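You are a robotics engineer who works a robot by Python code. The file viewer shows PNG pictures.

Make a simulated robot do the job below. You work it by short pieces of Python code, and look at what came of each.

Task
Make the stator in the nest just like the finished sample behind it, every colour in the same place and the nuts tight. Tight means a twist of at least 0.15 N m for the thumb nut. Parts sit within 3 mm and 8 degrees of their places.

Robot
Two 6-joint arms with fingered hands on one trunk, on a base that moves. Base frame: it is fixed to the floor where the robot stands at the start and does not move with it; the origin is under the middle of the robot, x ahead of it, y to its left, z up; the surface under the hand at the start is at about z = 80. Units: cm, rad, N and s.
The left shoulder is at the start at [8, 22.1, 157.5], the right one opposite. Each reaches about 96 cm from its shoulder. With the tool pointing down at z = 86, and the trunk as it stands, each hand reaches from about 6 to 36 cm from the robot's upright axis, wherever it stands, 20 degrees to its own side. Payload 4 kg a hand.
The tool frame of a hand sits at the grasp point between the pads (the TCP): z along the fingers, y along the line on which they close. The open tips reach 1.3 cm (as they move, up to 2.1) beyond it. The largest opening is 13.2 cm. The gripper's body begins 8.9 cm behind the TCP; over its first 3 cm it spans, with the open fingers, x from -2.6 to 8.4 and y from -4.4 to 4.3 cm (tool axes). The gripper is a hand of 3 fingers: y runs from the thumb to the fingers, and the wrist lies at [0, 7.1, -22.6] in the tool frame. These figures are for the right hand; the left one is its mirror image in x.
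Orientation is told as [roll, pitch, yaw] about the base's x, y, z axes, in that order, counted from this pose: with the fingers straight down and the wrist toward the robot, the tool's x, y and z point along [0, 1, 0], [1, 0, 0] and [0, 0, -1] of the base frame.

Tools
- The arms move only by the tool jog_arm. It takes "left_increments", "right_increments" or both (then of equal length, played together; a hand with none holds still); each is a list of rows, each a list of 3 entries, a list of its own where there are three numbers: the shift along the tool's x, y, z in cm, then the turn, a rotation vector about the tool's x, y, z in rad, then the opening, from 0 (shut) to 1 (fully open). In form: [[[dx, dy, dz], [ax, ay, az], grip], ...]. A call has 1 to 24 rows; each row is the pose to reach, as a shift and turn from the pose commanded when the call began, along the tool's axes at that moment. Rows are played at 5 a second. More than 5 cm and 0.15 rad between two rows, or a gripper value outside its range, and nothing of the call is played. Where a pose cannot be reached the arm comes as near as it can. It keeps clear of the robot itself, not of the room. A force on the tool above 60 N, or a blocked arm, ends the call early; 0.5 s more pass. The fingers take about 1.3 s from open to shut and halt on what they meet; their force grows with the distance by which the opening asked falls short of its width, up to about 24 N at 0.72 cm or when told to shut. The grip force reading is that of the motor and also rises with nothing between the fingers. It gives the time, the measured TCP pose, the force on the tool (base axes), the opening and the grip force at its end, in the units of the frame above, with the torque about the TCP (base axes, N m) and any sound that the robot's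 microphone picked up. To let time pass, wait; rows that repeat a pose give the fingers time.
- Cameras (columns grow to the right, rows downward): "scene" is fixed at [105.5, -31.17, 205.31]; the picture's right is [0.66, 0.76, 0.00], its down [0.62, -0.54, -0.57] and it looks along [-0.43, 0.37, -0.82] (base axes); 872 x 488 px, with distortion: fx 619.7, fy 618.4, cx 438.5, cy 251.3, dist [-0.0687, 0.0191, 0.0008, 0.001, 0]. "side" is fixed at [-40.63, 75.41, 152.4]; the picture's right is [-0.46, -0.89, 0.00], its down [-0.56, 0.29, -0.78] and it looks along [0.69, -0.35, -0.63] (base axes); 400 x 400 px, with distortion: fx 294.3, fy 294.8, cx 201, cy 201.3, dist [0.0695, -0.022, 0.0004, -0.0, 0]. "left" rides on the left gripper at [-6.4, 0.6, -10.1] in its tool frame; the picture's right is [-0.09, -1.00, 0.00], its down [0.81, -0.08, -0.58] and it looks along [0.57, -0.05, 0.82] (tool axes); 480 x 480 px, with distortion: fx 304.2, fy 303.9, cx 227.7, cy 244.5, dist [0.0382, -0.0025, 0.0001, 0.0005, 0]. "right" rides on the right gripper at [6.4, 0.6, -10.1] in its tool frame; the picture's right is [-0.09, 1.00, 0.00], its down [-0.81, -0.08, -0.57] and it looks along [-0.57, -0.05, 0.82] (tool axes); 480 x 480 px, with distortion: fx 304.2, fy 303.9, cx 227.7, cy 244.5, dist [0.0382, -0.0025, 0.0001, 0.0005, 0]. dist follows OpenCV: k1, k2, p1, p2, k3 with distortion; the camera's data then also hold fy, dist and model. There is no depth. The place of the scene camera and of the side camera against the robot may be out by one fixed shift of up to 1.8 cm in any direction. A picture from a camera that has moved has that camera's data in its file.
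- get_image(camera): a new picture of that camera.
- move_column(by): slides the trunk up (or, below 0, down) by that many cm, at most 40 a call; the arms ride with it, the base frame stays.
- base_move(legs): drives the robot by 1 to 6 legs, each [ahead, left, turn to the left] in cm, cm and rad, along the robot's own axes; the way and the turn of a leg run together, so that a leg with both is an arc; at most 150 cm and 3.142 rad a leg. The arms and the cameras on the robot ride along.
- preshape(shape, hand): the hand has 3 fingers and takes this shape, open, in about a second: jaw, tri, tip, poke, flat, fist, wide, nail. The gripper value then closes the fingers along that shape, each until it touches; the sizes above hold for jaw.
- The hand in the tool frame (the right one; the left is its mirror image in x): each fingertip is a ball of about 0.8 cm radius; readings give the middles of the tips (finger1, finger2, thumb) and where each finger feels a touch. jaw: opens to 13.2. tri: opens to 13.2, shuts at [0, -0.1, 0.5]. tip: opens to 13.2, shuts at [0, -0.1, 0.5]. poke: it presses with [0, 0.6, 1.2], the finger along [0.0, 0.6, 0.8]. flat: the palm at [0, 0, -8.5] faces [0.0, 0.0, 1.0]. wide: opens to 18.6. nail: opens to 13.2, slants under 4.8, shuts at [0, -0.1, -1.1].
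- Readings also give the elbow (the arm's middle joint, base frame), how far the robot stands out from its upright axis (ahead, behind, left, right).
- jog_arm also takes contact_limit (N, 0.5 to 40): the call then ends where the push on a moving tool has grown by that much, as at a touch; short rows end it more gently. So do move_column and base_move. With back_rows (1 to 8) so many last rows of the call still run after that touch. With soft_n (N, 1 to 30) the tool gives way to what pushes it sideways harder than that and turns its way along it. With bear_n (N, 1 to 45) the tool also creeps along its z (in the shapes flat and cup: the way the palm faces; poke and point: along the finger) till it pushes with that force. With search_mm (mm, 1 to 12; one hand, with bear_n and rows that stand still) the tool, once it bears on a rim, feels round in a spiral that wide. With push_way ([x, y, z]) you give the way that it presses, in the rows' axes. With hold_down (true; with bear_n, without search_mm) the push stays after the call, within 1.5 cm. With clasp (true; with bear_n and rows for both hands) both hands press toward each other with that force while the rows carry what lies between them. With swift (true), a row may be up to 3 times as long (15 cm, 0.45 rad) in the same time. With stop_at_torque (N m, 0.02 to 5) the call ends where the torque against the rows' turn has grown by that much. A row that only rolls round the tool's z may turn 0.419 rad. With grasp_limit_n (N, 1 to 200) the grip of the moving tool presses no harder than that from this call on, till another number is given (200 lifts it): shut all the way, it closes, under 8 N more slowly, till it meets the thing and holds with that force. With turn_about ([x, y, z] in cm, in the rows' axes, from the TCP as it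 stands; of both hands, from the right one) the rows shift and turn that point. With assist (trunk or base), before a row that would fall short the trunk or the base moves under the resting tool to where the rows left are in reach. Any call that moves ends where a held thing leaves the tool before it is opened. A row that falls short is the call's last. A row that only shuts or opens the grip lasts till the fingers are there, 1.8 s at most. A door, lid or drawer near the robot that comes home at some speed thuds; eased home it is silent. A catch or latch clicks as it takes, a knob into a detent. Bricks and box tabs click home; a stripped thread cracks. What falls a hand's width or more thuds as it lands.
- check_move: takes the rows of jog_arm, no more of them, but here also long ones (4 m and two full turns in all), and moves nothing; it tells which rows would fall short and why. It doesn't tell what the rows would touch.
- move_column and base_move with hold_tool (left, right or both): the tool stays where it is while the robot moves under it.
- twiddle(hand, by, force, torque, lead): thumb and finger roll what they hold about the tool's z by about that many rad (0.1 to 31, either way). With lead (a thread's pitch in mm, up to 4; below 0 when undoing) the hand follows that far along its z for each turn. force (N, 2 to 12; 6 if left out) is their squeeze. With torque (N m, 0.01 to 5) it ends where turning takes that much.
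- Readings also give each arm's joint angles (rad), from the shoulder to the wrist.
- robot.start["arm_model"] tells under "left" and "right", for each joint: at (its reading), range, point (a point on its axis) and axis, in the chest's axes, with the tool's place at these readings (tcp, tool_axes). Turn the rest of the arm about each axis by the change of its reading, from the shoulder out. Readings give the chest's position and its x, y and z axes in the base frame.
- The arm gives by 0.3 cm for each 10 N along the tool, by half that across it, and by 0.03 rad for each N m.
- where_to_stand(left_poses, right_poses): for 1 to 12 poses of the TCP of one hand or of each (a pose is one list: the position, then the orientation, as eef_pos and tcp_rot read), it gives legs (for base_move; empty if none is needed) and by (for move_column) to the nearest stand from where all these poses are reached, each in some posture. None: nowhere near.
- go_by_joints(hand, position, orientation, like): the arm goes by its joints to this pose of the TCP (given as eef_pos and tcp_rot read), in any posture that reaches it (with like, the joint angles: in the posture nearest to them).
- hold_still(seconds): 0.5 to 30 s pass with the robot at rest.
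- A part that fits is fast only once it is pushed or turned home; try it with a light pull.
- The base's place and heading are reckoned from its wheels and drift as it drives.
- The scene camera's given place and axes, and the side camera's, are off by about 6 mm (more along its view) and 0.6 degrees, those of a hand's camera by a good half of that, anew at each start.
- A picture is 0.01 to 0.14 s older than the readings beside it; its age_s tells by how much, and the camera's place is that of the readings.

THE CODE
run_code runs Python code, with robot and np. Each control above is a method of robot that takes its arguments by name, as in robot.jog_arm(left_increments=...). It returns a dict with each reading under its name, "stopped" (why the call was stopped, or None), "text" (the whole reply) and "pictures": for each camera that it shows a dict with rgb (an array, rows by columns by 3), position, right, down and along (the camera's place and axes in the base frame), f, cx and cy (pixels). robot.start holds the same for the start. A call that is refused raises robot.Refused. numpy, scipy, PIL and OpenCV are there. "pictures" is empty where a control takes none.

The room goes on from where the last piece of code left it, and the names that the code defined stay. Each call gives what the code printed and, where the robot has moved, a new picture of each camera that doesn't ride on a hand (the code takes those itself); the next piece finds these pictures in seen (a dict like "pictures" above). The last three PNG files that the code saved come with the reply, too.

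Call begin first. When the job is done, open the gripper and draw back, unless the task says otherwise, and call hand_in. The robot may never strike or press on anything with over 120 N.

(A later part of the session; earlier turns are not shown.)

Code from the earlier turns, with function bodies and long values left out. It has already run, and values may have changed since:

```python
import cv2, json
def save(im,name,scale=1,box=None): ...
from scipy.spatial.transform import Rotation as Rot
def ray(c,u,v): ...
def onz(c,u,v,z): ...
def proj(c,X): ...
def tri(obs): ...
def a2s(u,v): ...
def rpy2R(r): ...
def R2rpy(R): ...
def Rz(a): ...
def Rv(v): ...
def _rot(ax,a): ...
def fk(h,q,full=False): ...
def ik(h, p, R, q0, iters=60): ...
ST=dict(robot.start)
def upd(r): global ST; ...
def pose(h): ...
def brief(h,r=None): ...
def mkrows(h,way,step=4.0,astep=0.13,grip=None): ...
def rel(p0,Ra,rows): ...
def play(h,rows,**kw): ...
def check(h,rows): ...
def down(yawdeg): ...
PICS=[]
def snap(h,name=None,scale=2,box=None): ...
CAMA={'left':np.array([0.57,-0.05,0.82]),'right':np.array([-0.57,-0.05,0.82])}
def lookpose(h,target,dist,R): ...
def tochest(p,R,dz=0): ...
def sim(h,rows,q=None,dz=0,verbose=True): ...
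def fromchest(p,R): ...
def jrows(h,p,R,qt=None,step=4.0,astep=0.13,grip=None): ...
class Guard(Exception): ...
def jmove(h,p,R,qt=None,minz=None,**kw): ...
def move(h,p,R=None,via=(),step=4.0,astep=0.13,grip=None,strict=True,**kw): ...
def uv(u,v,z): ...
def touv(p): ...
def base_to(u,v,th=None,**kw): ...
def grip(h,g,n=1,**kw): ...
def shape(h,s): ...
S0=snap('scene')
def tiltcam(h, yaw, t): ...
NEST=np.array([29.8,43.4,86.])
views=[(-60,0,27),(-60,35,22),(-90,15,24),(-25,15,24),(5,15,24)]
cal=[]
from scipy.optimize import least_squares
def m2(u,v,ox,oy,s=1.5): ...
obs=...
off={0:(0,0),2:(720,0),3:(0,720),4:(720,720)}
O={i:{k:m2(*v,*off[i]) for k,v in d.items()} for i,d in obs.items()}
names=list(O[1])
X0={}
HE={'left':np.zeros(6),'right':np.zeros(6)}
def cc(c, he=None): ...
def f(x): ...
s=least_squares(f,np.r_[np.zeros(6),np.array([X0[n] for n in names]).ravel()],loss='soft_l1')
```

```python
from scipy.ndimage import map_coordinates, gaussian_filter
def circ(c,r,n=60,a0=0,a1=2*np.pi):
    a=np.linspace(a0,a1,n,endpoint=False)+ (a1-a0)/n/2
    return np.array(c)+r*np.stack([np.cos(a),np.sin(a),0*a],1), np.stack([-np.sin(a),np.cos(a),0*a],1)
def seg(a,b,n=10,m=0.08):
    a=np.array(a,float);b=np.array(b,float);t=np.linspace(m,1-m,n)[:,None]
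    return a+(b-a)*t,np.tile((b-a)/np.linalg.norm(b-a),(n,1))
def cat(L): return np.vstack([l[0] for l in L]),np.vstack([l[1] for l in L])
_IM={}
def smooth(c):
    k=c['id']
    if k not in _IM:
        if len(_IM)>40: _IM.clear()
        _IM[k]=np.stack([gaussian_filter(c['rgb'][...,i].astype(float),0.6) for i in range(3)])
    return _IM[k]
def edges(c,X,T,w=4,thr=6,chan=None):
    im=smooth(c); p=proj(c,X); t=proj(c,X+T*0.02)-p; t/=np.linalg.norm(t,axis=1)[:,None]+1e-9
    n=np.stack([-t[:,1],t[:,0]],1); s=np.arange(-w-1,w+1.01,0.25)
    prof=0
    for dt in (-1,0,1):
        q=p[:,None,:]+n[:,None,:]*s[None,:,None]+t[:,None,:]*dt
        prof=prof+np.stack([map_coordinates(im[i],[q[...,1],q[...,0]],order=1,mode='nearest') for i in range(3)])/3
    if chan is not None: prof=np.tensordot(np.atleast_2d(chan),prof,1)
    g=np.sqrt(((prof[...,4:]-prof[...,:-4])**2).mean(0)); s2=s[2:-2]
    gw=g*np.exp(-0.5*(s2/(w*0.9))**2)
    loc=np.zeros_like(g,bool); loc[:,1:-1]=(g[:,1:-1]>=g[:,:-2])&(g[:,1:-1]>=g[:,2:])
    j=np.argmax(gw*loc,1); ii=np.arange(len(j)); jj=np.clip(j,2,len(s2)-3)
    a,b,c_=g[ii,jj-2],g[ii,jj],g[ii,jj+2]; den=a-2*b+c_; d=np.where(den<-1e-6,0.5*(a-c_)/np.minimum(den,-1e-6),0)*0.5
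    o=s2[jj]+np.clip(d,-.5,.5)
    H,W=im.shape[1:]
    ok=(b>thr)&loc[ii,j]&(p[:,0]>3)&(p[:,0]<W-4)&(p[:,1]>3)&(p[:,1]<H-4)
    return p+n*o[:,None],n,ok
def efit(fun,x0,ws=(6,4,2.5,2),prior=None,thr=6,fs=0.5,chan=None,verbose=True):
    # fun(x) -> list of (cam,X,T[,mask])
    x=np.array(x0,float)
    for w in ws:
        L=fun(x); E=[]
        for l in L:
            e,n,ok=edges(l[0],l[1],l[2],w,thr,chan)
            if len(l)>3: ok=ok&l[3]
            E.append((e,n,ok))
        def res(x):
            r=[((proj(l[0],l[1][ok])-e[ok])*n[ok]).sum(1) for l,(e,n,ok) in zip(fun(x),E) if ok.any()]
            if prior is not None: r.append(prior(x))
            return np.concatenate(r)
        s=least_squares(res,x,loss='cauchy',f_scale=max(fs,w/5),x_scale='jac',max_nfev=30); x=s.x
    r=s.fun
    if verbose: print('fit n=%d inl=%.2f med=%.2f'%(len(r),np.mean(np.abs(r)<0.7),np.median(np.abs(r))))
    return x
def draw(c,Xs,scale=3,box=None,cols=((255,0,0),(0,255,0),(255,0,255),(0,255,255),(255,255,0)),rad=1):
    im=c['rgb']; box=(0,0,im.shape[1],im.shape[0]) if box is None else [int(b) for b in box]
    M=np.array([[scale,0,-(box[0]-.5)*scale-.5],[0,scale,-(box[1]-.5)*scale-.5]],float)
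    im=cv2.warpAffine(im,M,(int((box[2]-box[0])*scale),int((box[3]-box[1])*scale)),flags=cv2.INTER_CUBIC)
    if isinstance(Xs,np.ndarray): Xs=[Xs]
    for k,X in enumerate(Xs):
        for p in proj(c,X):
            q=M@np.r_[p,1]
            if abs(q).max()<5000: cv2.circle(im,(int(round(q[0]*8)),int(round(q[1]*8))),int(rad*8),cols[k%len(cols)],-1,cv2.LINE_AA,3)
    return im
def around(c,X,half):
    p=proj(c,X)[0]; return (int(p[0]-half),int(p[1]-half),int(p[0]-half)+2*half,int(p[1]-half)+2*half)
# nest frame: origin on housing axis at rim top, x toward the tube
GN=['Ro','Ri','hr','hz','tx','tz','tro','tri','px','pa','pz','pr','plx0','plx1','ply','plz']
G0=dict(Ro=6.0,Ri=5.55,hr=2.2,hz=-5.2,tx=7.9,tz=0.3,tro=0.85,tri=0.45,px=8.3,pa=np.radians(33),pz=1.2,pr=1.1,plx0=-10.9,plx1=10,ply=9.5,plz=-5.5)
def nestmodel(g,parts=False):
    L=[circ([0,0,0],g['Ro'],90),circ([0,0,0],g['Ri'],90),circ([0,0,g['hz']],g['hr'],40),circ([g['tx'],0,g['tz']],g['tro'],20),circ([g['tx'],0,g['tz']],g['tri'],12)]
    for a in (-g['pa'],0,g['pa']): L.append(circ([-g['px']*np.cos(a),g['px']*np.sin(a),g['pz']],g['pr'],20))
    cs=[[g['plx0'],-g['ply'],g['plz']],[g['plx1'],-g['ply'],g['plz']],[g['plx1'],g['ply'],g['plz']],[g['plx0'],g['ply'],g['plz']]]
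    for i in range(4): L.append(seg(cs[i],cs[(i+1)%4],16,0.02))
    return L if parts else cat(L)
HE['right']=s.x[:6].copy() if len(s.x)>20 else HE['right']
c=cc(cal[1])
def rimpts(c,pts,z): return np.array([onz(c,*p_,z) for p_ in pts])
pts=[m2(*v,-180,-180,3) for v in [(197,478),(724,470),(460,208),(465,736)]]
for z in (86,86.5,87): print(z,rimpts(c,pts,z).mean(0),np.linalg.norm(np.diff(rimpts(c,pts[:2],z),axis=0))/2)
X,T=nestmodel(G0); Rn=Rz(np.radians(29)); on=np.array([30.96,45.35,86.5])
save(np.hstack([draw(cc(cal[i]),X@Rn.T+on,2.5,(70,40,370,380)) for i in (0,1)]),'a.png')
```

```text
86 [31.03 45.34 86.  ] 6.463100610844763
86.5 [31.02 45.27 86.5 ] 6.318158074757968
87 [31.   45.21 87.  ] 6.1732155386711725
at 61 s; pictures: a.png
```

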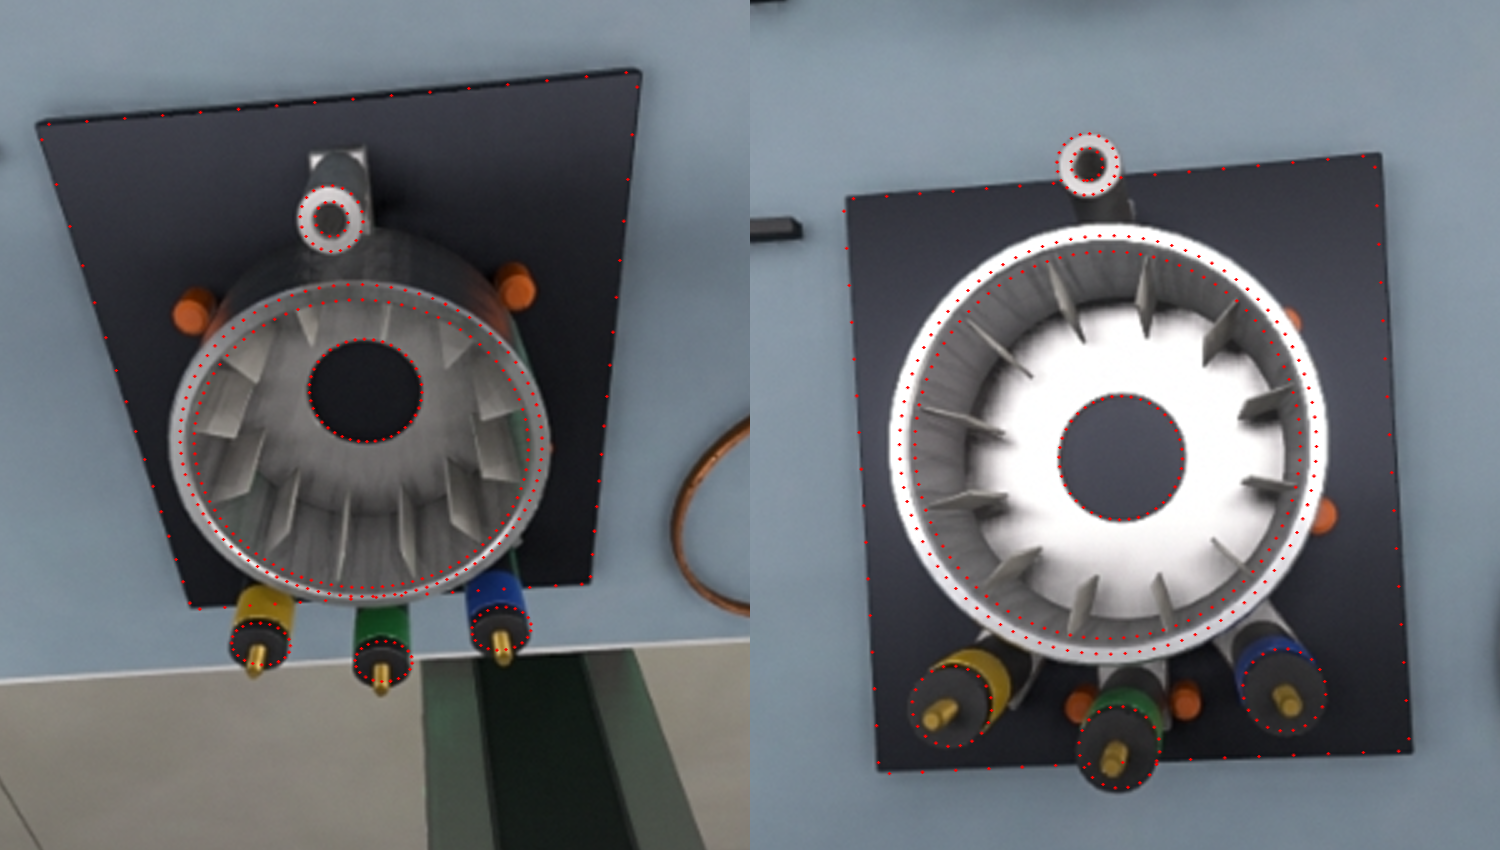

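```python
def pert(c,d):
    e=dict(c); Rp=Rv(d[3:6]); tp=c.get('tp',c['position'])
    e['position']=tp+Rp@(np.array(c['position'])-tp)+d[:3]
    for k in ('right','down','along'): e[k]=Rp@np.array(c[k])
    return e
G0.update(Ro=6.3,Ri=5.85,pz=1.4)
nG=len(GN)
def fun(x):
    g=dict(zip(GN,x[:nG])); o=x[nG:nG+3]; Rn=Rz(x[nG+3]); he=x[nG+4:nG+10]
    X,T=nestmodel(g); X=X@Rn.T+o; T=T@Rn.T
    return [(pert(cc(c,he),x[nG+10+6*i:nG+16+6*i]),X,T) for i,c in enumerate(cal)]
def prior(x):
    d=x[nG+10:].reshape(-1,6); he=x[nG+4:nG+10]
    return np.r_[(d[:,:3]/0.1).ravel(),(d[:,3:]/0.005).ravel(),he[:3]/0.3,he[3:]/0.006]*0.3
x0=np.r_[[G0[k] for k in GN],on,np.radians(29),HE['right'],np.zeros(6*len(cal))]
x=efit(fun,x0,(4,3,2,1.5),prior)
G=dict(zip(GN,x[:nG])); print({k:round(v,3) for k,v in G.items()}); print(x[nG:nG+3],np.degrees(x[nG+3]),'he',np.round(x[nG+4:nG+7],3),np.degrees(x[nG+7:nG+10]))
d=x[nG+10:].reshape(-1,6); print(np.c_[d[:,:3],np.degrees(d[:,3:])])
L=fun(x); calc=[l[0] for l in L]; NO=x[nG:nG+3].copy(); NA=x[nG+3]
save(np.hstack([draw(L[i][0],L[i][1],2.5,(70,40,370,380)) for i in (0,1)]),'a.png')
save(np.hstack([draw(L[i][0],[],5,around(L[i][0],NO,85)) for i in (0,3)]),'b.png')
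```

```text
fit n=1878 inl=0.80 med=0.24
{'Ro': np.float64(6.193), 'Ri': np.float64(5.709), 'hr': np.float64(2.25), 'hz': np.float64(-5.372), 'tx': np.float64(7.839), 'tz': np.float64(-0.02), 'tro': np.float64(0.867), 'tri': np.float64(0.472), 'px': np.float64(8.281), 'pa': np.float64(0.576), 'pz': np.float64(0.893), 'pr': np.float64(1.201), 'plx0': np.float64(-10.897), 'plx1': np.float64(10.077), 'ply': np.float64(9.584), 'plz': np.float64(-5.836)}
[30.97 45.28 86.77] 28.933718673574823 he [0.14 0.1  0.  ] [-0.04  0.04  0.02]
[[-0.01 -0.02 -0.03 -0.07 -0.06  0.  ]
 [-0.04  0.04 -0.05  0.08  0.01  0.1 ]
 [ 0.02 -0.03 -0.   -0.11 -0.04  0.  ]
 [ 0.   -0.01  0.06 -0.01  0.    0.04]
 [ 0.02  0.01  0.02 -0.09  0.07 -0.1 ]]
at 61 s; pictures: a.png, b.png
```

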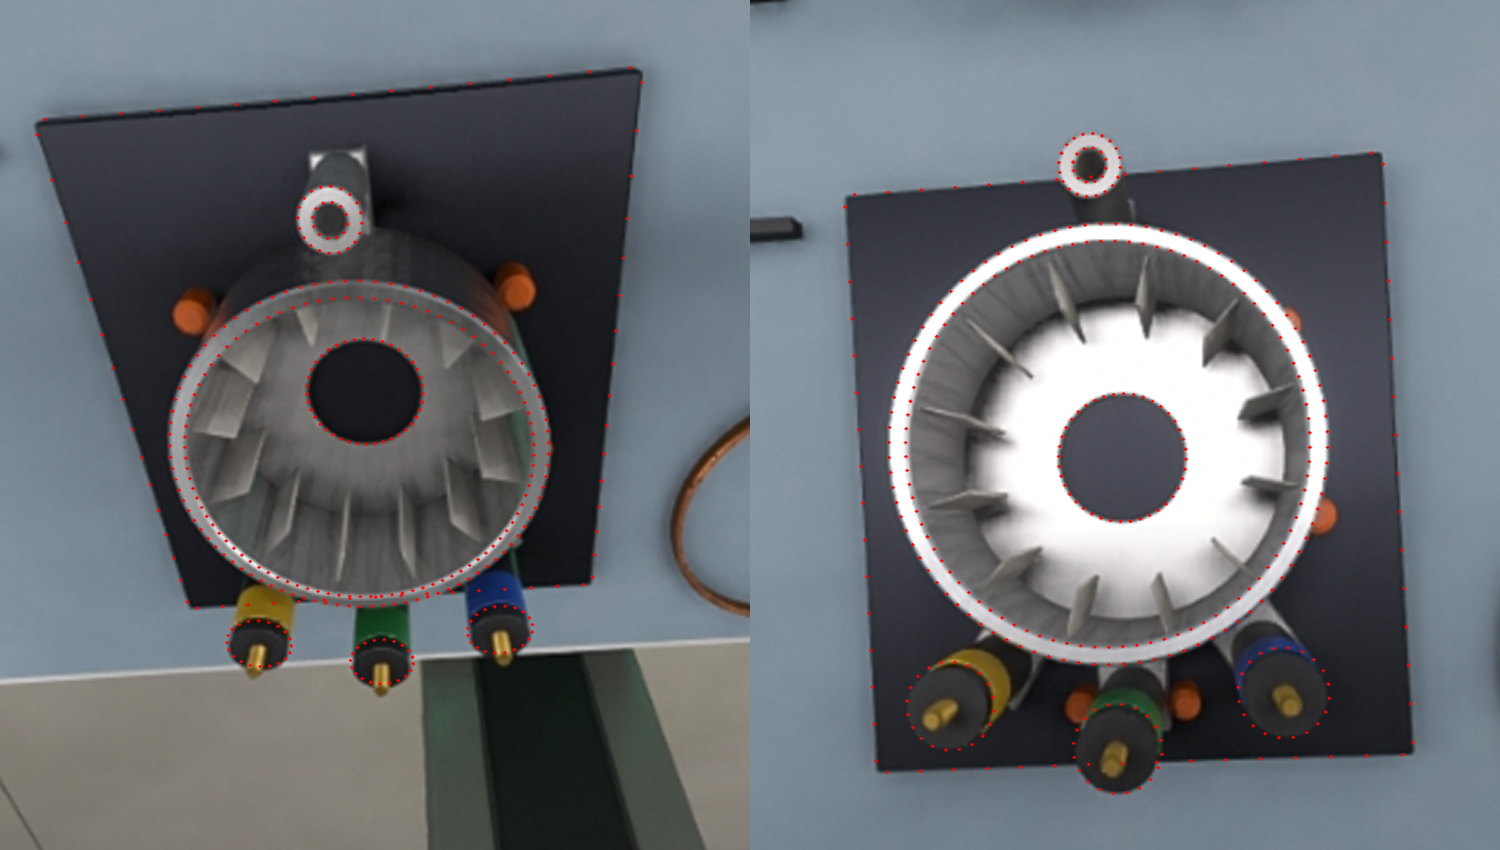

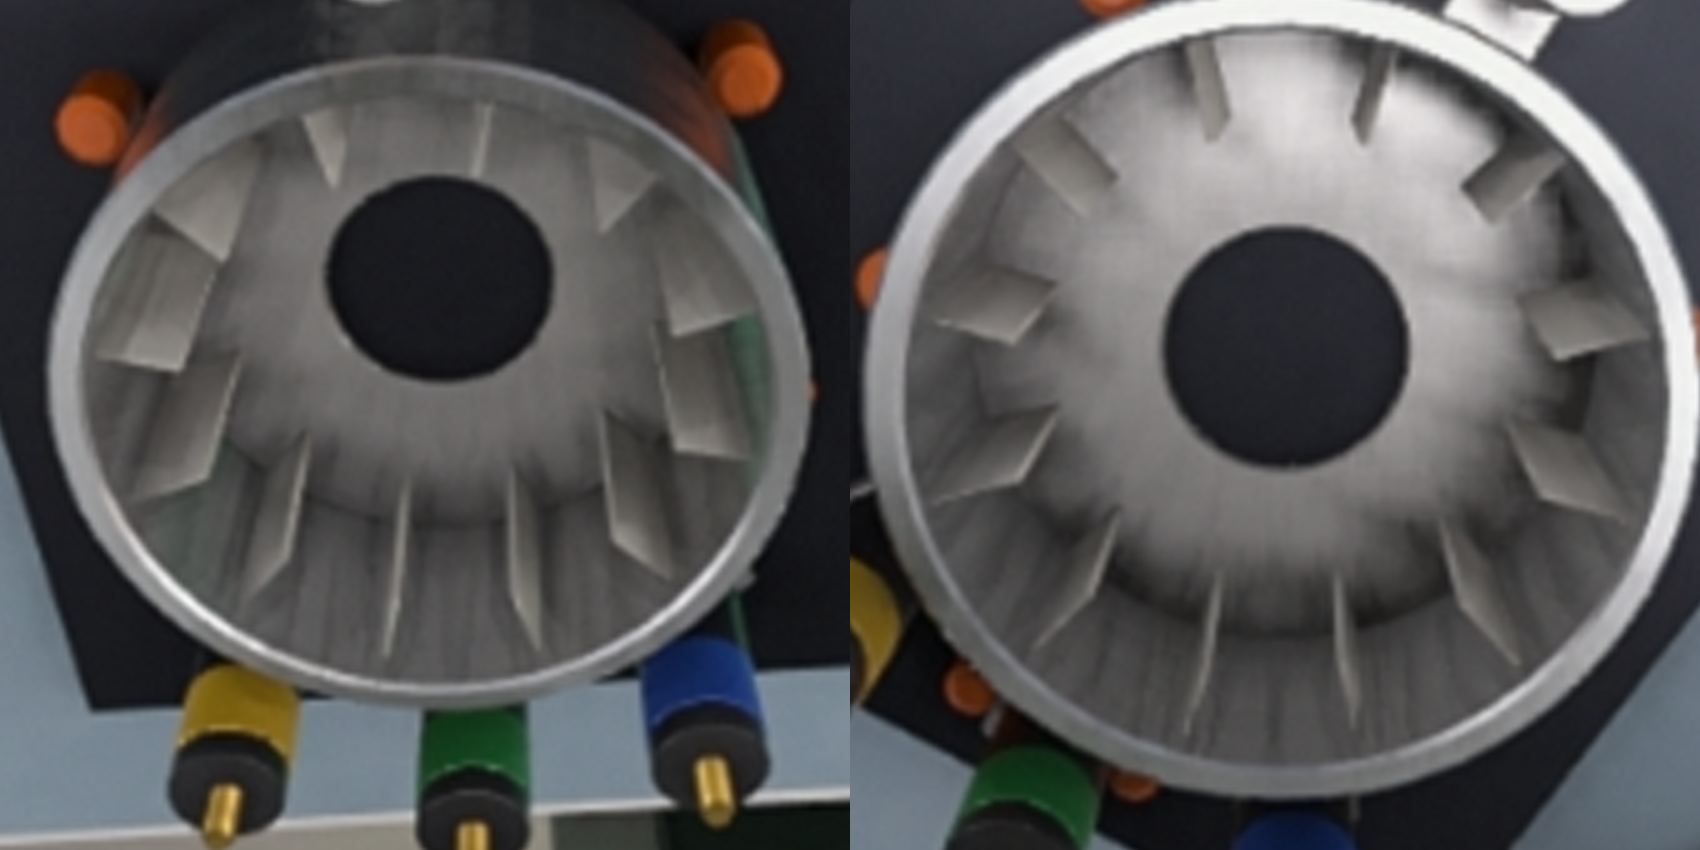

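```python
HE['right']=x[nG+4:nG+10].copy()
def bx(c,X,half,s,u,v,ox=0):
    b=around(c,X,half); return (b[0]+(u-ox+.5)/s-.5,b[1]+(v+.5)/s-.5)
def tonest(X): return (np.atleast_2d(X)-NO)@Rz(NA)
for a,b in [((95,357),(930,500)),((181,371),(1020,478)),((750,457),(1520,665)),((675,450),(1461,575)),((386,658),(1037,648))]:
    X,res=tri([(calc[0],*bx(calc[0],NO,85,5,*a)),(calc[3],*bx(calc[3],NO,85,5,*b,850))]); n=tonest(X)[0]; print(n,np.hypot(n[0],n[1]),np.degrees(np.arctan2(n[1],n[0])),res)
Y3=np.array([50.7,27.9,82.5])
move('right',[42,36,100],tiltcam('right',-20,0))
cs=[]
for yaw,t,d in [(-10,0,19),(-55,0,19),(-55,35,19),(-105,0,19),(-105,-15,19)]:
    R=tiltcam('right',yaw,t); p=lookpose('right',Y3,d,R)
    move('right',p,R); upd(robot.hold_still(seconds=0.5)); cs.append(snap('right')); print(p)
save(np.vstack([np.hstack([draw(cc(c),[],4,around(cc(c),Y3,60)) for c in cs[:3]]),np.hstack([draw(cc(c),[],4,around(cc(c),Y3,60)) for c in cs[3:]]+[cs[0]['rgb']])]),'a.png')
```

```text
[-1.3   4.83 -0.57] 5.001620447576704 105.06208455442601 [array([13.7, 27.2]), array([  6.1, -34.1])]
[-2.1   3.94 -3.05] 4.461557129342829 118.07502609878107 [array([12.2, 16. ]), array([ -0.5, -22.4])]
[-1.45 -5.41 -0.67] 5.597169611905205 -105.02845238363635 [array([0.3, 0.2]), array([-0.2, -0.4])]
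[-0.66 -3.83 -0.14] 3.888846927068465 -99.82972331157495 [array([-2.6, -1.6]), array([1.5, 2.9])]
[-5.22  1.39 -0.4 ] 5.401456482026534 165.04905702198442 [array([-0., -0.]), array([0., 0.])]
Traceback (most recent call last):
  File "code21", line 13, in <module>
    move('right',p,R); upd(robot.hold_still(seconds=0.5)); cs.append(snap('right')); print(p)
    ~~~~^^^^^^^^^^^^^
  File "code13", line 15, in move
    if strict and (e>0.5 or ea>0.03): raise Guard('SHORT %.2f %.3f %s %s'%(e,ea,r['stopped'],[l for l in r['text'].split('\n') if 'reach' in l]))
                                      ^^^^^^^^^^^^^^^^^^^^^^^^^^^^^^^^^^^^^^^^^^^^^^^^^^^^^^^^^^^^^^^^^^^^^^^^^^^^^^^^^^^^^^^^^^^^^^^^^^^^^^^^^^^
Guard: SHORT 1.45 0.014 None ['right hand out of reach, approached as far as the arm can: row 4 (row 4: the arm is stretched; short by 1.6 cm and 0.017 rad)']
at 65 s; pictures: scene, side
```

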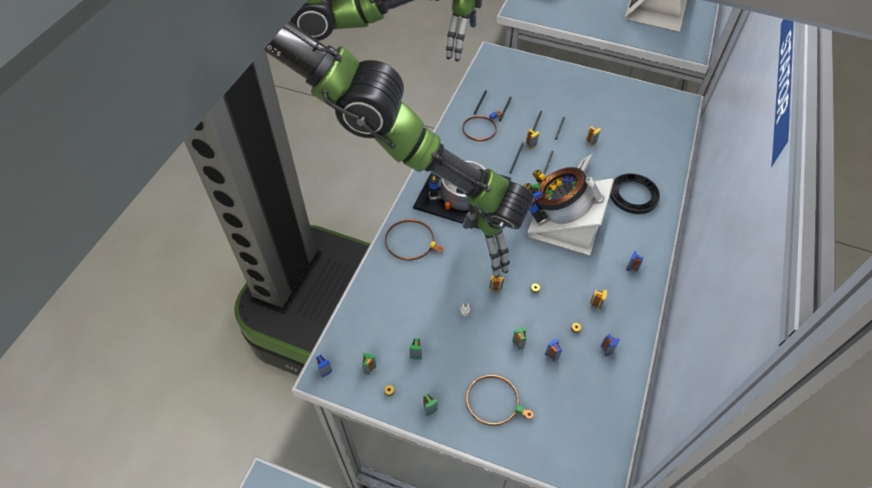

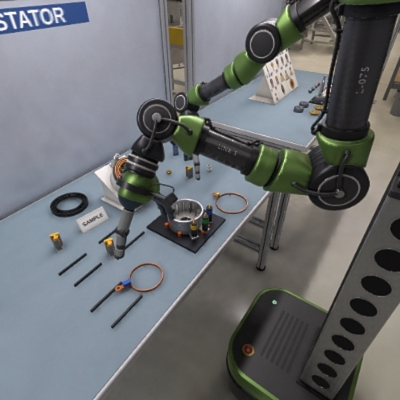

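```python
brief('right'); print(ST['text'])
c=snap('right','b.png',2); s_=snap('scene')
save(np.hstack([cv2.resize(im[190:350,420:580],None,fx=4,fy=4,interpolation=cv2.INTER_CUBIC) for im in (S0['rgb'],s_['rgb'])]),'a.png')
```

```text
right pos [51.03 32.37 89.19] rot [  0.1   0.1 -10.8] F [0.1, -0.4, -0.3] M [0.02, 0.01, 0.01] w 13.16 gf 0.1 q [-0.18  0.79  0.    0.2   0.51 -1.5   0.68] stopped None
t: 64.7
left_eef_pos: [7.07, 64.99, 105.99]
left_tcp_rot: [0.002, 0.006, -1.086]
left_wrist_force: [-0.3, 0.2, 0.0]
left_moment: [0.01, -0.01, 0.0]
left_grip_width: 13.18
left_grip_force: 0.1
left_shape: jaw
left_fingertips: [[-1.17, 7.33, 0.52], [1.24, 7.39, 0.54], [-0.09, -7.51, 0.35]]
left_joint angles: [0.459, -0.23, 0.0, 2.166, -0.616, -1.573, -2.145]
left_elbow: [-9.4, 31.26, 120.36]
right_eef_pos: [51.03, 32.37, 89.19]
right_tcp_rot: [0.001, 0.002, -0.188]
right_wrist_force: [0.1, -0.4, -0.3]
right_moment: [0.02, 0.01, 0.01]
right_grip_width: 13.16
right_grip_force: 0.1
right_shape: tip
right_fingertips: [[1.24, 7.42, 0.54], [-1.1, 7.35, 0.63], [-0.01, -7.47, 0.36]]
right_joint angles: [-0.185, 0.792, 0.0, 0.197, 0.511, -1.501, 0.684]
right_elbow: [36.87, 14.52, 133.33]
right hand out of reach, approached as far as the arm can: row 4 (row 4: the arm is stretched; short by 1.6 cm and 0.017 rad)
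right joints allow a turn about the tool's z of: [0.0, 0.0]
trunk travel left (down, up): [-82.7, 1.3]
robot x, y, heading: [-3.43, 12.48, 0.483]
stands out: [68.8, 29.0, 50.6, 30.4]
chest position: [-3.11, 12.24, 157.47]
chest axes: [[0.8849, 0.4657, -0.002], [-0.4657, 0.8849, -0.0005], [0.0016, 0.0014, 1.0]]
at 65 s; pictures: b.png, a.png
```

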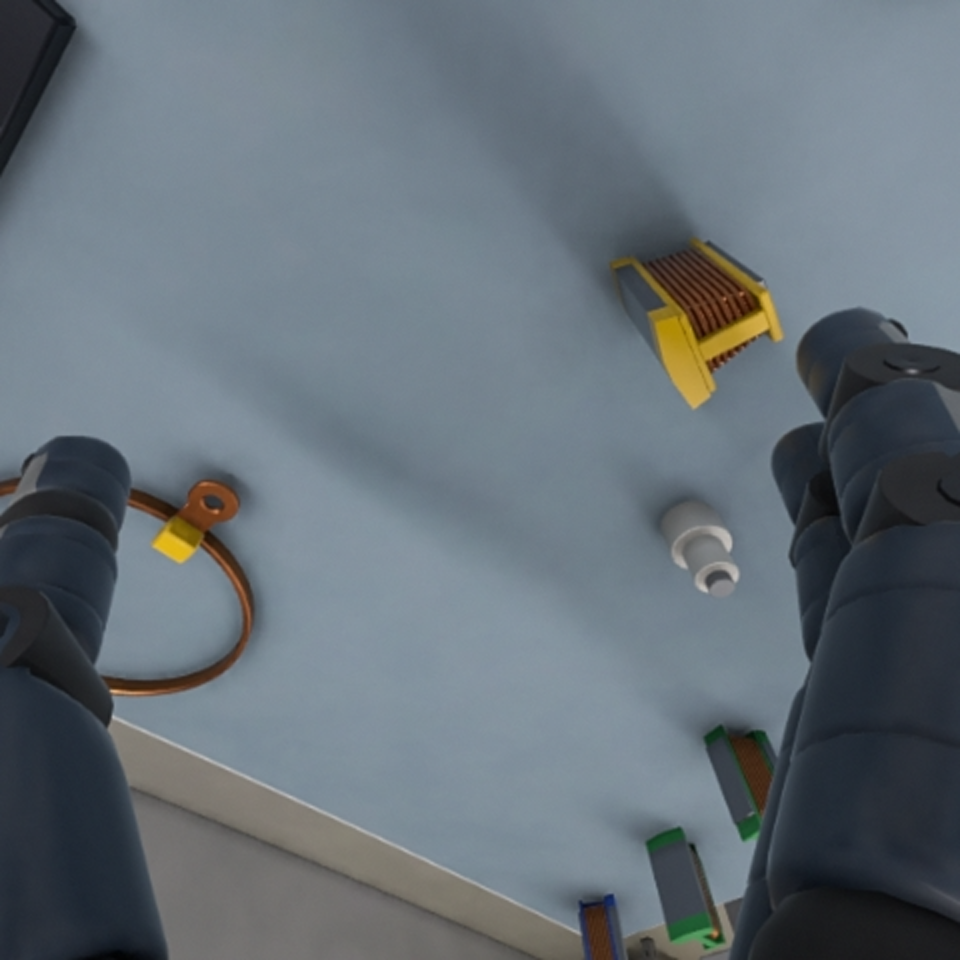

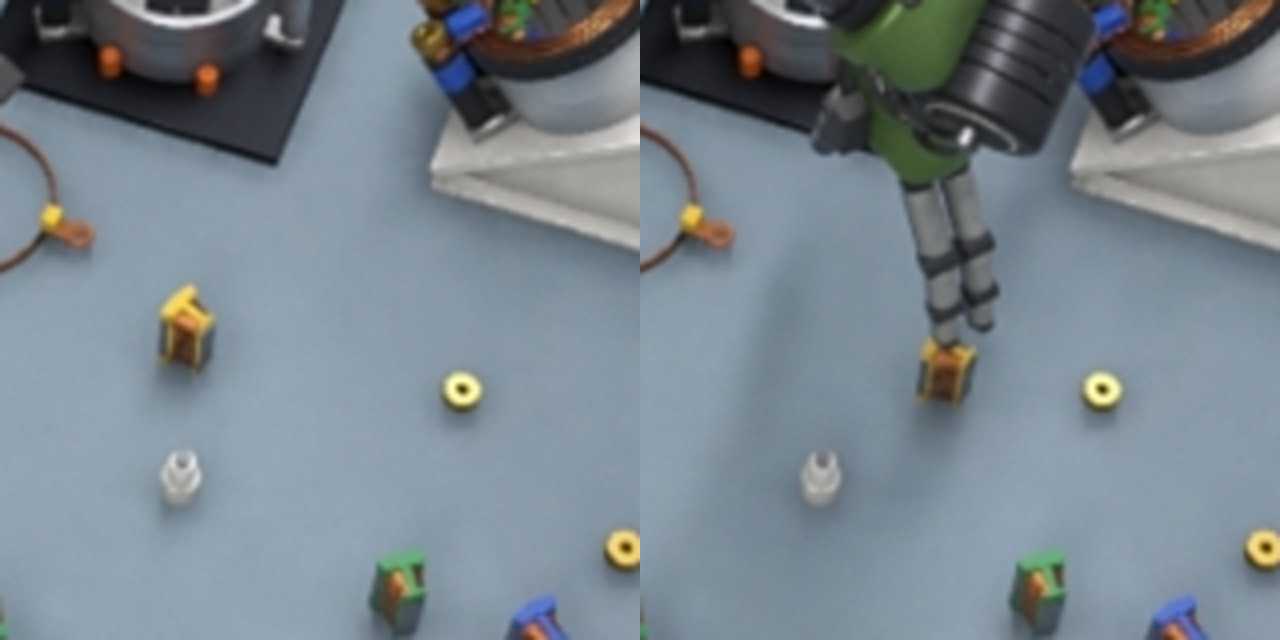

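```python
print(onz(cc(c),345,165,84))
move('right',[48,28,103],down(-45))
def column(by,**kw):
    r=upd(robot.move_column(by=by,**kw)); print('chest z',ST['chest position'][2],r['stopped']); return r
column(-10,hold_tool='right'); brief('right'); brief('left')
Y3=onz(cc(c),345,165,84); Y3[2]=82.7
for yaw,t,d in [(-25,10,21),(-55,0,21),(-55,35,21),(-110,0,21),(-110,-15,22)]:
    R=tiltcam('right',yaw,t); p=lookpose('right',Y3,d,R); print(p,end=' '); sim('right',mkrows('right',[(p,R)])[-1:]*5)
```

```text
[57.17 31.31 84.  ]
chest z 150.55 None
right pos [ 47.97  27.99 103.09] rot [  0.4  -0.3 -45. ] F [-0.5, 1.5, -0.3] M [-0.01, -0.02, 0.0] w 13.16 gf 0.1 q [-0.12  0.28  0.    1.7   0.76 -1.99  1.7 ] stopped None
left pos [ 7.02 65.05 98.92] rot [  0.1   0.3 -62.2] F [-0.6, 0.4, 0.0] M [0.04, -0.01, -0.03] w 13.18 gf 0.0 q [ 0.46 -0.23  0.    2.15 -0.62 -1.56 -2.14] stopped None
[59.37 34.97 90.68] maxerr 0.01 at 0/5 qend [-0.09  0.71  0.    0.63  0.66 -1.62  0.88] q6 min -1.62
[61.99 34.14 89.82] maxerr 0.05 at 0/5 qend [-0.07  0.91  0.    0.21  0.74 -1.27  1.23] q6 min -1.27
[57.82 31.22 91.73] maxerr 0.02 at 0/5 qend [-0.05  0.14  0.    1.43  0.82 -1.17  1.09] q6 min -1.17
[62.25 28.99 89.82] maxerr 0.00 at 0/5 qend [-0.04  0.42  0.    1.1   0.51 -1.01  2.28] q6 min -1.01
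[64.5  28.11 88.78] maxerr 0.00 at 0/5 qend [ 0.07  0.69  0.    0.59  0.77 -1.05  2.11] q6 min -1.05
at 68 s; pictures: scene, side
```

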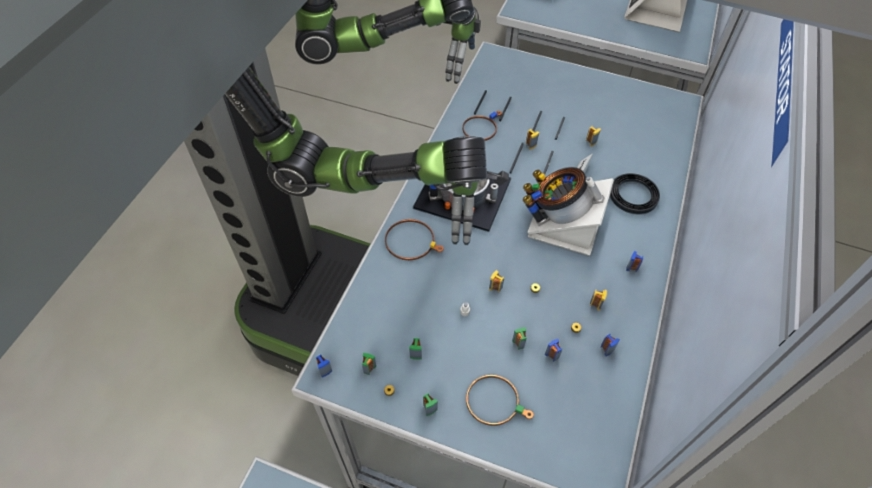

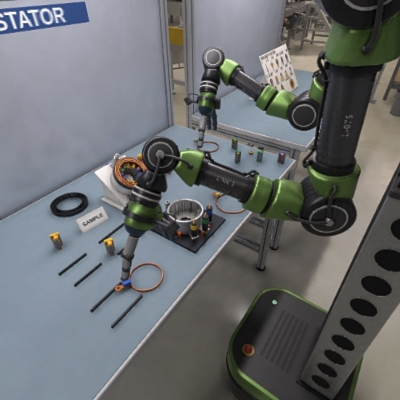

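```python
cs=[]
for yaw,t,d in [(-25,10,20),(-60,35,19),(-70,5,20),(-110,0,20),(-115,-18,21.5)]:
    R=tiltcam('right',yaw,t); p=lookpose('right',Y3,d,R)
    move('right',p,R); upd(robot.hold_still(seconds=0.5)); cs.append(snap('right')); print(p)
save(np.vstack([np.hstack([draw(cc(c),[],5,around(cc(c),Y3,50)) for c in cs[:3]]),np.hstack([draw(cc(c),[],5,around(cc(c),Y3,50)) for c in cs[3:]]+[cv2.resize(cs[4]['rgb'],(500,500))])]),'a.png')
```

```text
[59.15 34.62 89.77]
[57.77 31.25 89.73]
[61.47 32.45 89.41]
[61.73 29.23 89.  ]
[64.12 27.55 88.05]
at 80 s; pictures: scene, side, a.png
```

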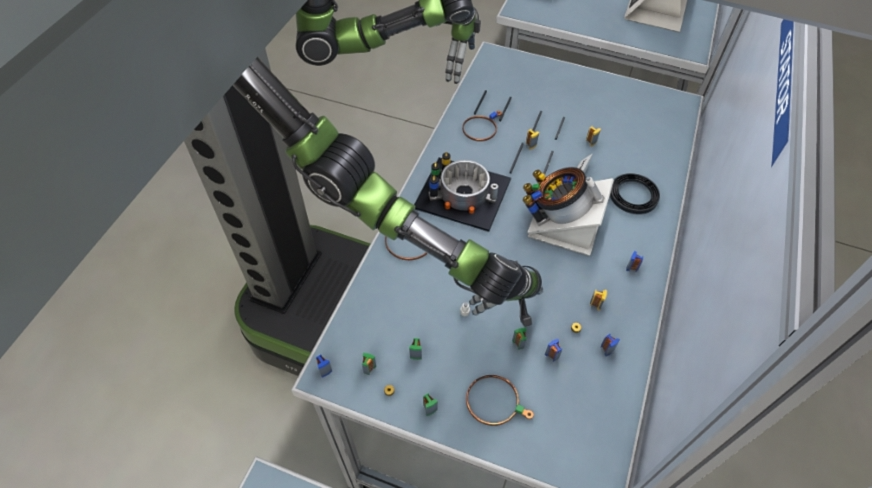

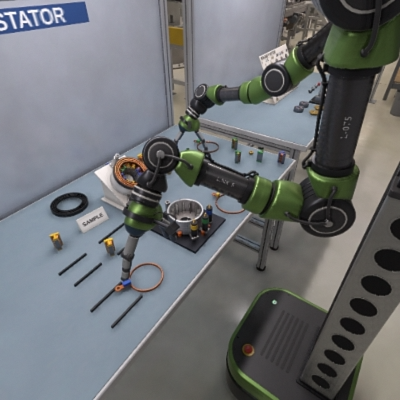

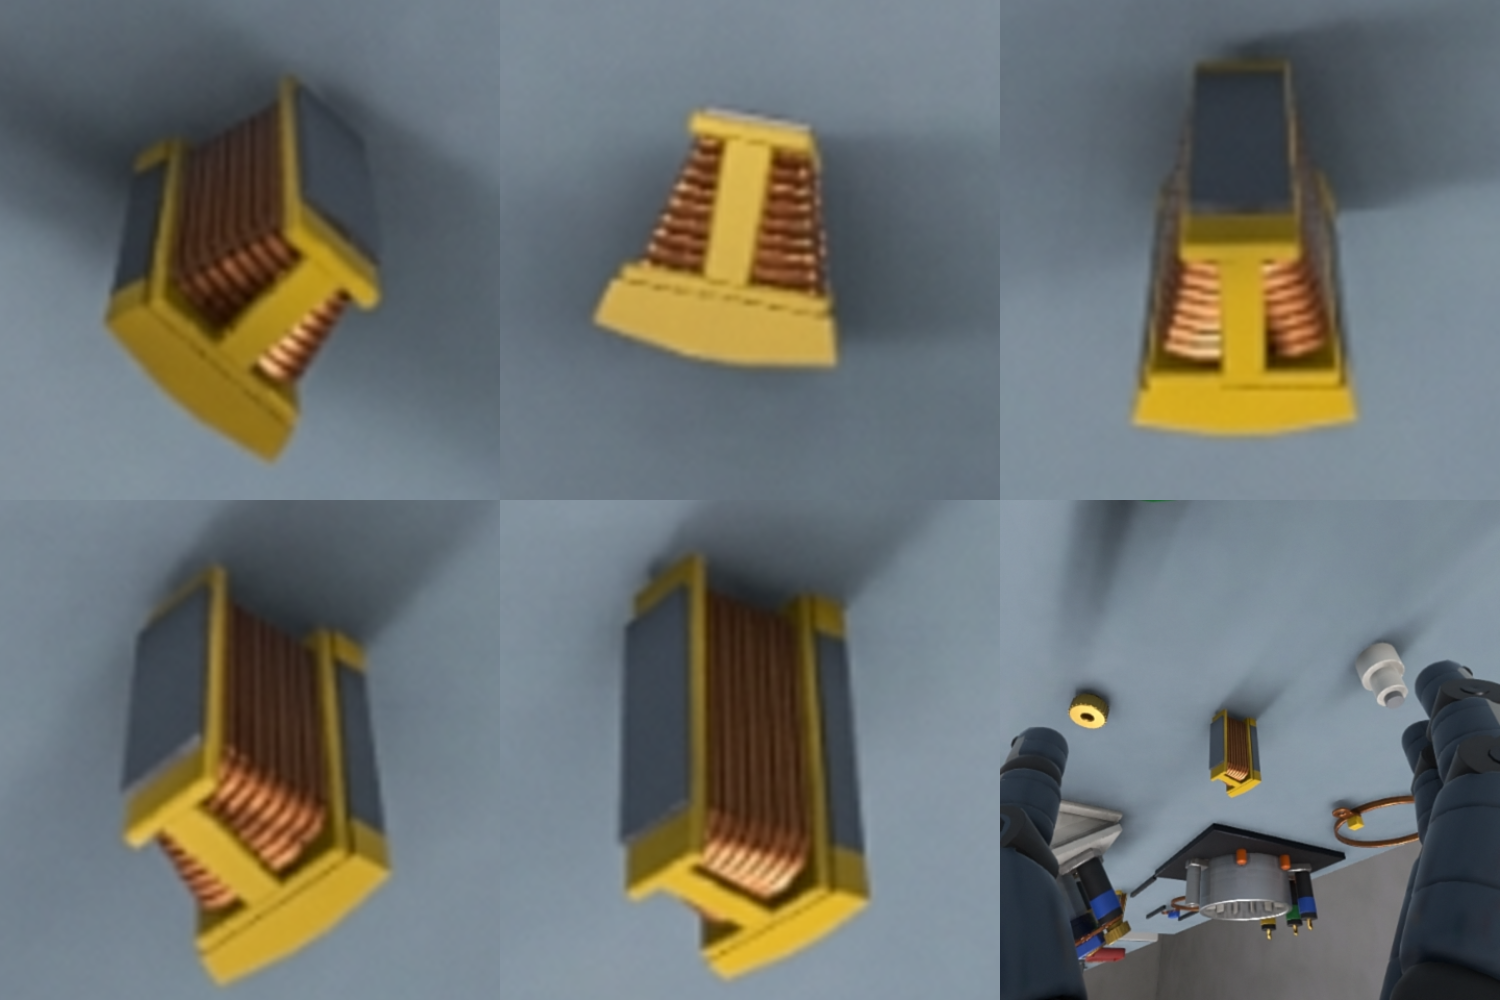

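```python
def bx2(c,X,half,s,u,v,ox,oy):
    b=around(c,X,half); return (b[0]+(u-ox+.5)/s-.5,b[1]+(v-oy+.5)/s-.5)
offs=[(0,0),(500,0),(1000,0),(0,500),(500,500)]
D=dict(OL={0:(106,321),1:(594,321),2:(1133,422),3:(220,984),4:(726,980)},OR={0:(274,464),1:(836,365),2:(1358,419),3:(390,872),4:(870,898)},
 IL={0:(291,228),1:(692,114),2:(1180,244),3:(124,830),4:(627,886)},IR={0:(380,295),1:(813,133),2:(1300,245),3:(207,779),4:(697,850)},
 BL={0:(288,74),2:(1196,60)},BR={2:(1289,60),3:(216,564),4:(696,554)})
Q={}
for n,d in D.items():
    X,res=tri([(cc(cs[i]),*bx2(cc(cs[i]),Y3,50,5,*p_,*offs[i])) for i,p_ in d.items()]); Q[n]=X; print(n,X,np.array(res).ravel())
om=(Q['OL']+Q['OR'])/2; im_=(Q['IL']+Q['IR'])/2
print('outer w',np.linalg.norm(Q['OL']-Q['OR']),'inner w',np.linalg.norm(Q['IL']-Q['IR']),'len',np.linalg.norm(om-im_))
# segment frame: origin on its top face, at the would-be housing axis +4.3 ; x points outward (to the curved back)
SN=['ro','wo','xi','wi','ti','xb','wb','wr','H']
SG=dict(ro=5.6,wo=1.35,xi=3.0,wi=0.7,ti=0.25,xb=4.65,wb=1.15,wr=0.25,H=5.2); XC=4.3
def segtop(g):
    a=np.arcsin(g['wo']/g['ro']); xo=g['ro']*np.cos(a); o=-XC
    L=[circ([o,0,0],g['ro'],12,-a*0.9,a*0.9)]
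    L.append(seg([g['xi']+o,-g['wi'],0],[g['xi']+o,g['wi'],0],7))
    for s in (1,-1):
        L.append(seg([xo+o,s*g['wo'],0],[g['xb']+o,s*g['wb'],0],4,0.15))
        L.append(seg([g['xb']+o,s*g['wb'],0],[g['xb']+o,s*g['wr'],0],4,0.2))
        L.append(seg([g['xb']+o,s*g['wr'],0],[g['xi']+g['ti']+o,s*g['wr'],0],8,0.1))
        L.append(seg([g['xi']+g['ti']+o,s*g['wr'],0],[g['xi']+g['ti']+o,s*g['wi'],0],2,0.3))
        L.append(seg([g['xi']+g['ti']+o,s*g['wi'],0],[g['xi']+o,s*g['wi'],0],1,0.5))
    return cat(L)
d=om-im_; ang=np.arctan2(d[1],d[0]); o=om-Rz(ang)@[5.43-XC,0,0]
def fun(x):
    g=dict(zip(SN,x[:9])); X,T=segtop(g); Rn=Rz(x[12])
    return [(pert(cc(c),x[13+6*i:19+6*i]),X@Rn.T+x[9:12],T@Rn.T) for i,c in enumerate(cs)]
x0=np.r_[[SG[k] for k in SN],o,ang,np.zeros(30)]
def prior(x):
    d=x[13:].reshape(-1,6); return np.r_[(d[:,:3]/0.05).ravel()*.3,(d[:,3:]/0.002).ravel()*.3,(x[0]-5.6)*100,x[8]-5.2]
x=efit(fun,x0,(3,2,1.5),prior)
SG=dict(zip(SN,x[:9])); print({k:round(float(v),2) for k,v in SG.items()},x[9:12],np.degrees(x[12])); print(x[13:].reshape(-1,6)[:,:3])
L=fun(x); y3pose=x[9:13].copy()
save(np.hstack([draw(l[0],l[1],5,around(l[0],Y3,50)) for l in (L[0],L[1],L[3])]),'a.png')
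```

```text
OL [55.88 32.5  85.29] [-0.8  0.3  0.2 -2.   0.1  2.  -1.4 -0.3  1.2 -1.2]
OR [56.61 29.88 85.26] [-0.8 -0.3  0.2 -1.9  0.1  1.8 -1.  -0.4  1.4 -0.6]
IL [58.38 32.5  85.14] [ 0.1 -1.8  0.4 -1.   0.4  1.9 -0.7  0.3  1.3 -0.5]
IR [58.78 31.23 85.26] [-0.6  0.2 -0.2 -1.6 -0.1  1.8 -0.9 -0.9  1.  -0.6]
BL [58.41 32.46 79.78] [ 0.2 -1.1  0.6  0.9]
BR [58.87 31.21 80.19] [ 0.5  1.6 -1.4 -0.3  0.1 -0.7]
outer w 2.719050618910499 inner w 1.3365744385654468 len 2.4271508058768627
fit n=316 inl=0.97 med=0.16
{'ro': 5.6, 'wo': 1.39, 'xi': 2.95, 'wi': 0.67, 'ti': 0.24, 'xb': 4.71, 'wb': 1.11, 'wr': 0.26, 'H': 5.2} [57.3  31.49 85.24] -164.14301928502056
[[-0.02  0.02  0.03]
 [ 0.05  0.03 -0.22]
 [-0.06 -0.04  0.09]
 [ 0.02  0.03 -0.02]
 [ 0.   -0.12 -0.02]]
at 80 s; pictures: a.png
```

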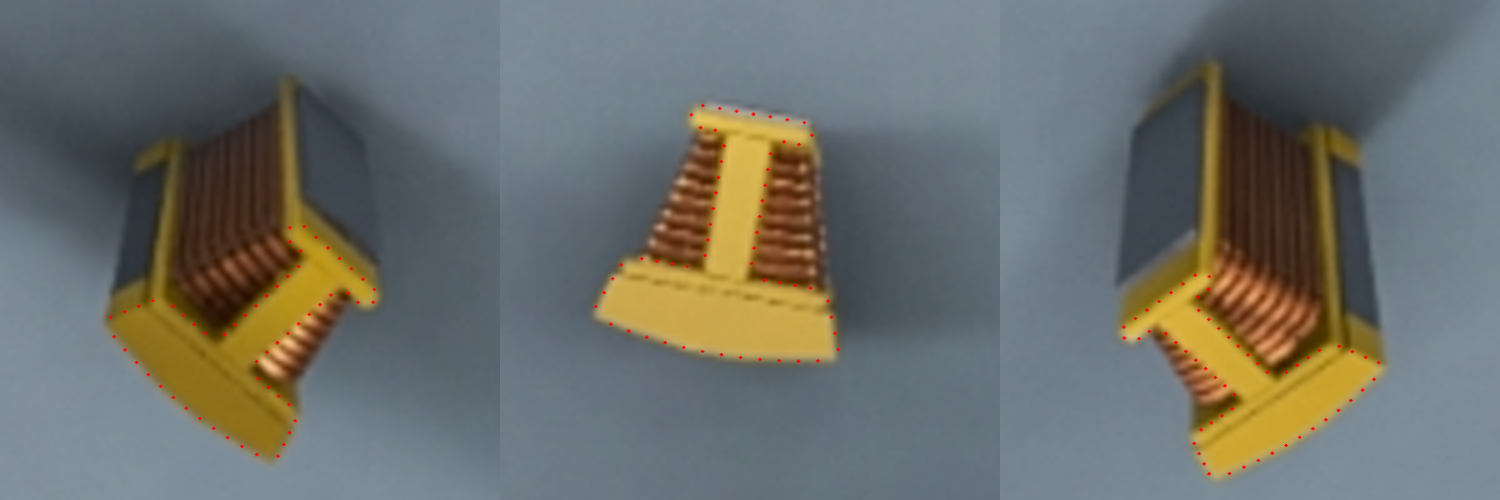

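```python
def snap(h,name=None,scale=2,box=None):
    c=robot.get_image(camera=h)['pictures'][h]
    c=dict(c); c['cam']=h
    if h in('left','right'): c['tp'],c['tR']=pose(h); c['q']=np.array(ST[h+'_joint angles']); c['tips']=np.array(ST[h+'_fingertips'])
    c['base']=list(ST['robot x, y, heading']); c['id']=len(PICS); PICS.append(c)
    if name: save(c['rgb'],name,scale,box)
    return c
def segbot(g):
    o=-XC; H=g['H']
    return cat([seg([g['xi']+o,s*g['wi'],0],[g['xi']+o,s*g['wi'],-H],8) for s in (1,-1)])
def fun(x):
    he=x[:6]; k=6
    g=dict(zip(GN,x[k:k+nG])); k+=nG; X,T=nestmodel(g); Rn=Rz(x[k+3]); X=X@Rn.T+x[k:k+3]; T=T@Rn.T; k+=4
    g2=dict(zip(SN,x[k:k+9])); k+=9; X2,T2=segtop(g2); Rn=Rz(x[k+3]); X2=X2@Rn.T+x[k:k+3]; T2=T2@Rn.T; k+=4
    return [(pert(cc(c,he),x[k+6*i:k+6+6*i]),X,T) for i,c in enumerate(cal)]+[(pert(cc(c,he),x[k+30+6*i:k+36+6*i]),X2,T2) for i,c in enumerate(cs)]
K0=6+nG+4+13
x0=np.r_[HE['right'],[G[k] for k in GN],NO,NA,[SG[k] for k in SN],y3pose,np.zeros(60)]
def prior(x):
    d=x[K0:].reshape(-1,6); k=6+nG+4
    return np.r_[(d[:,:3]/0.05).ravel()*.3,(d[:,3:]/0.002).ravel()*.3,(x[k]-5.6)*100,x[k+8]-5.2,x[:3]/0.3*.3,x[3:6]/0.006*.3]
x=efit(fun,x0,(3,2,1.5),prior)
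print('he',np.round(x[:3],3),np.degrees(x[3:6])); d=x[K0:].reshape(-1,6); print(np.c_[d[:,:3],np.degrees(d[:,3:])])
print({k:round(float(v),2) for k,v in zip(GN,x[6:])},x[6+nG:10+nG]); print({k:round(float(v),2) for k,v in zip(SN,x[10+nG:])},x[19+nG:23+nG])
xj=x.copy()
for c in cal+cs:
    Rc=np.array([c['right'],c['down'],c['along']]).T
    print(np.round(c['tR'].T@(c['position']-c['tp']),3),np.round(np.degrees(Rot.from_matrix(c['tR'].T@Rc).as_rotvec()),2))
```

```text
fit n=2196 inl=0.83 med=0.22
he [ 0.14  0.08 -0.08] [-0.03  0.03  0.01]
[[-0.   -0.01 -0.02 -0.07 -0.06 -0.  ]
 [-0.05  0.05 -0.06  0.06  0.02  0.09]
 [ 0.01 -0.02 -0.   -0.11 -0.04 -0.01]
 [ 0.01 -0.01  0.06 -0.02 -0.01  0.04]
 [ 0.03  0.01  0.02 -0.07  0.04 -0.09]
 [-0.02  0.02  0.02  0.    0.03 -0.06]
 [ 0.04  0.02 -0.24  0.01 -0.01  0.02]
 [-0.06 -0.04  0.09 -0.04  0.06 -0.03]
 [ 0.02  0.04 -0.02  0.01 -0.05  0.01]
 [ 0.01 -0.12 -0.02  0.01 -0.05  0.07]]
{'Ro': 6.22, 'Ri': 5.73, 'hr': 2.26, 'hz': -5.4, 'tx': 7.87, 'tz': -0.02, 'tro': 0.87, 'tri': 0.47, 'px': 8.31, 'pa': 0.58, 'pz': 0.91, 'pr': 1.21, 'plx0': -10.95, 'plx1': 10.12, 'ply': 9.63, 'plz': -5.86} [30.98 45.3  86.75  0.5 ]
{'ro': 5.6, 'wo': 1.4, 'xi': 2.94, 'wi': 0.67, 'ti': 0.24, 'xb': 4.71, 'wb': 1.11, 'wr': 0.26, 'H': 5.2} [57.3  31.5  85.23 -2.86]
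[  6.53   0.51 -10.24] [-26.54 -29.19  92.04]
[  6.68   0.53 -10.21] [-26.6  -29.18  91.95]
[  6.48   0.35 -10.29] [-26.4  -29.26  91.85]
[  6.6    0.41 -10.  ] [-26.51 -29.24  92.03]
[  6.64   0.6  -10.1 ] [-26.46 -29.13  91.95]
[  6.58   0.48 -10.2 ] [-26.58 -29.13  92.08]
[  6.66   0.35 -10.24] [-26.56 -29.19  91.96]
[  6.64   0.42 -10.1 ] [-26.63 -29.19  92.04]
[  6.36   0.55 -10.31] [-26.48 -29.11  91.96]
[  6.36   0.34 -10.19] [-26.49 -29.18  92.12]
at 80 s; pictures: none, as the robot has not moved
```

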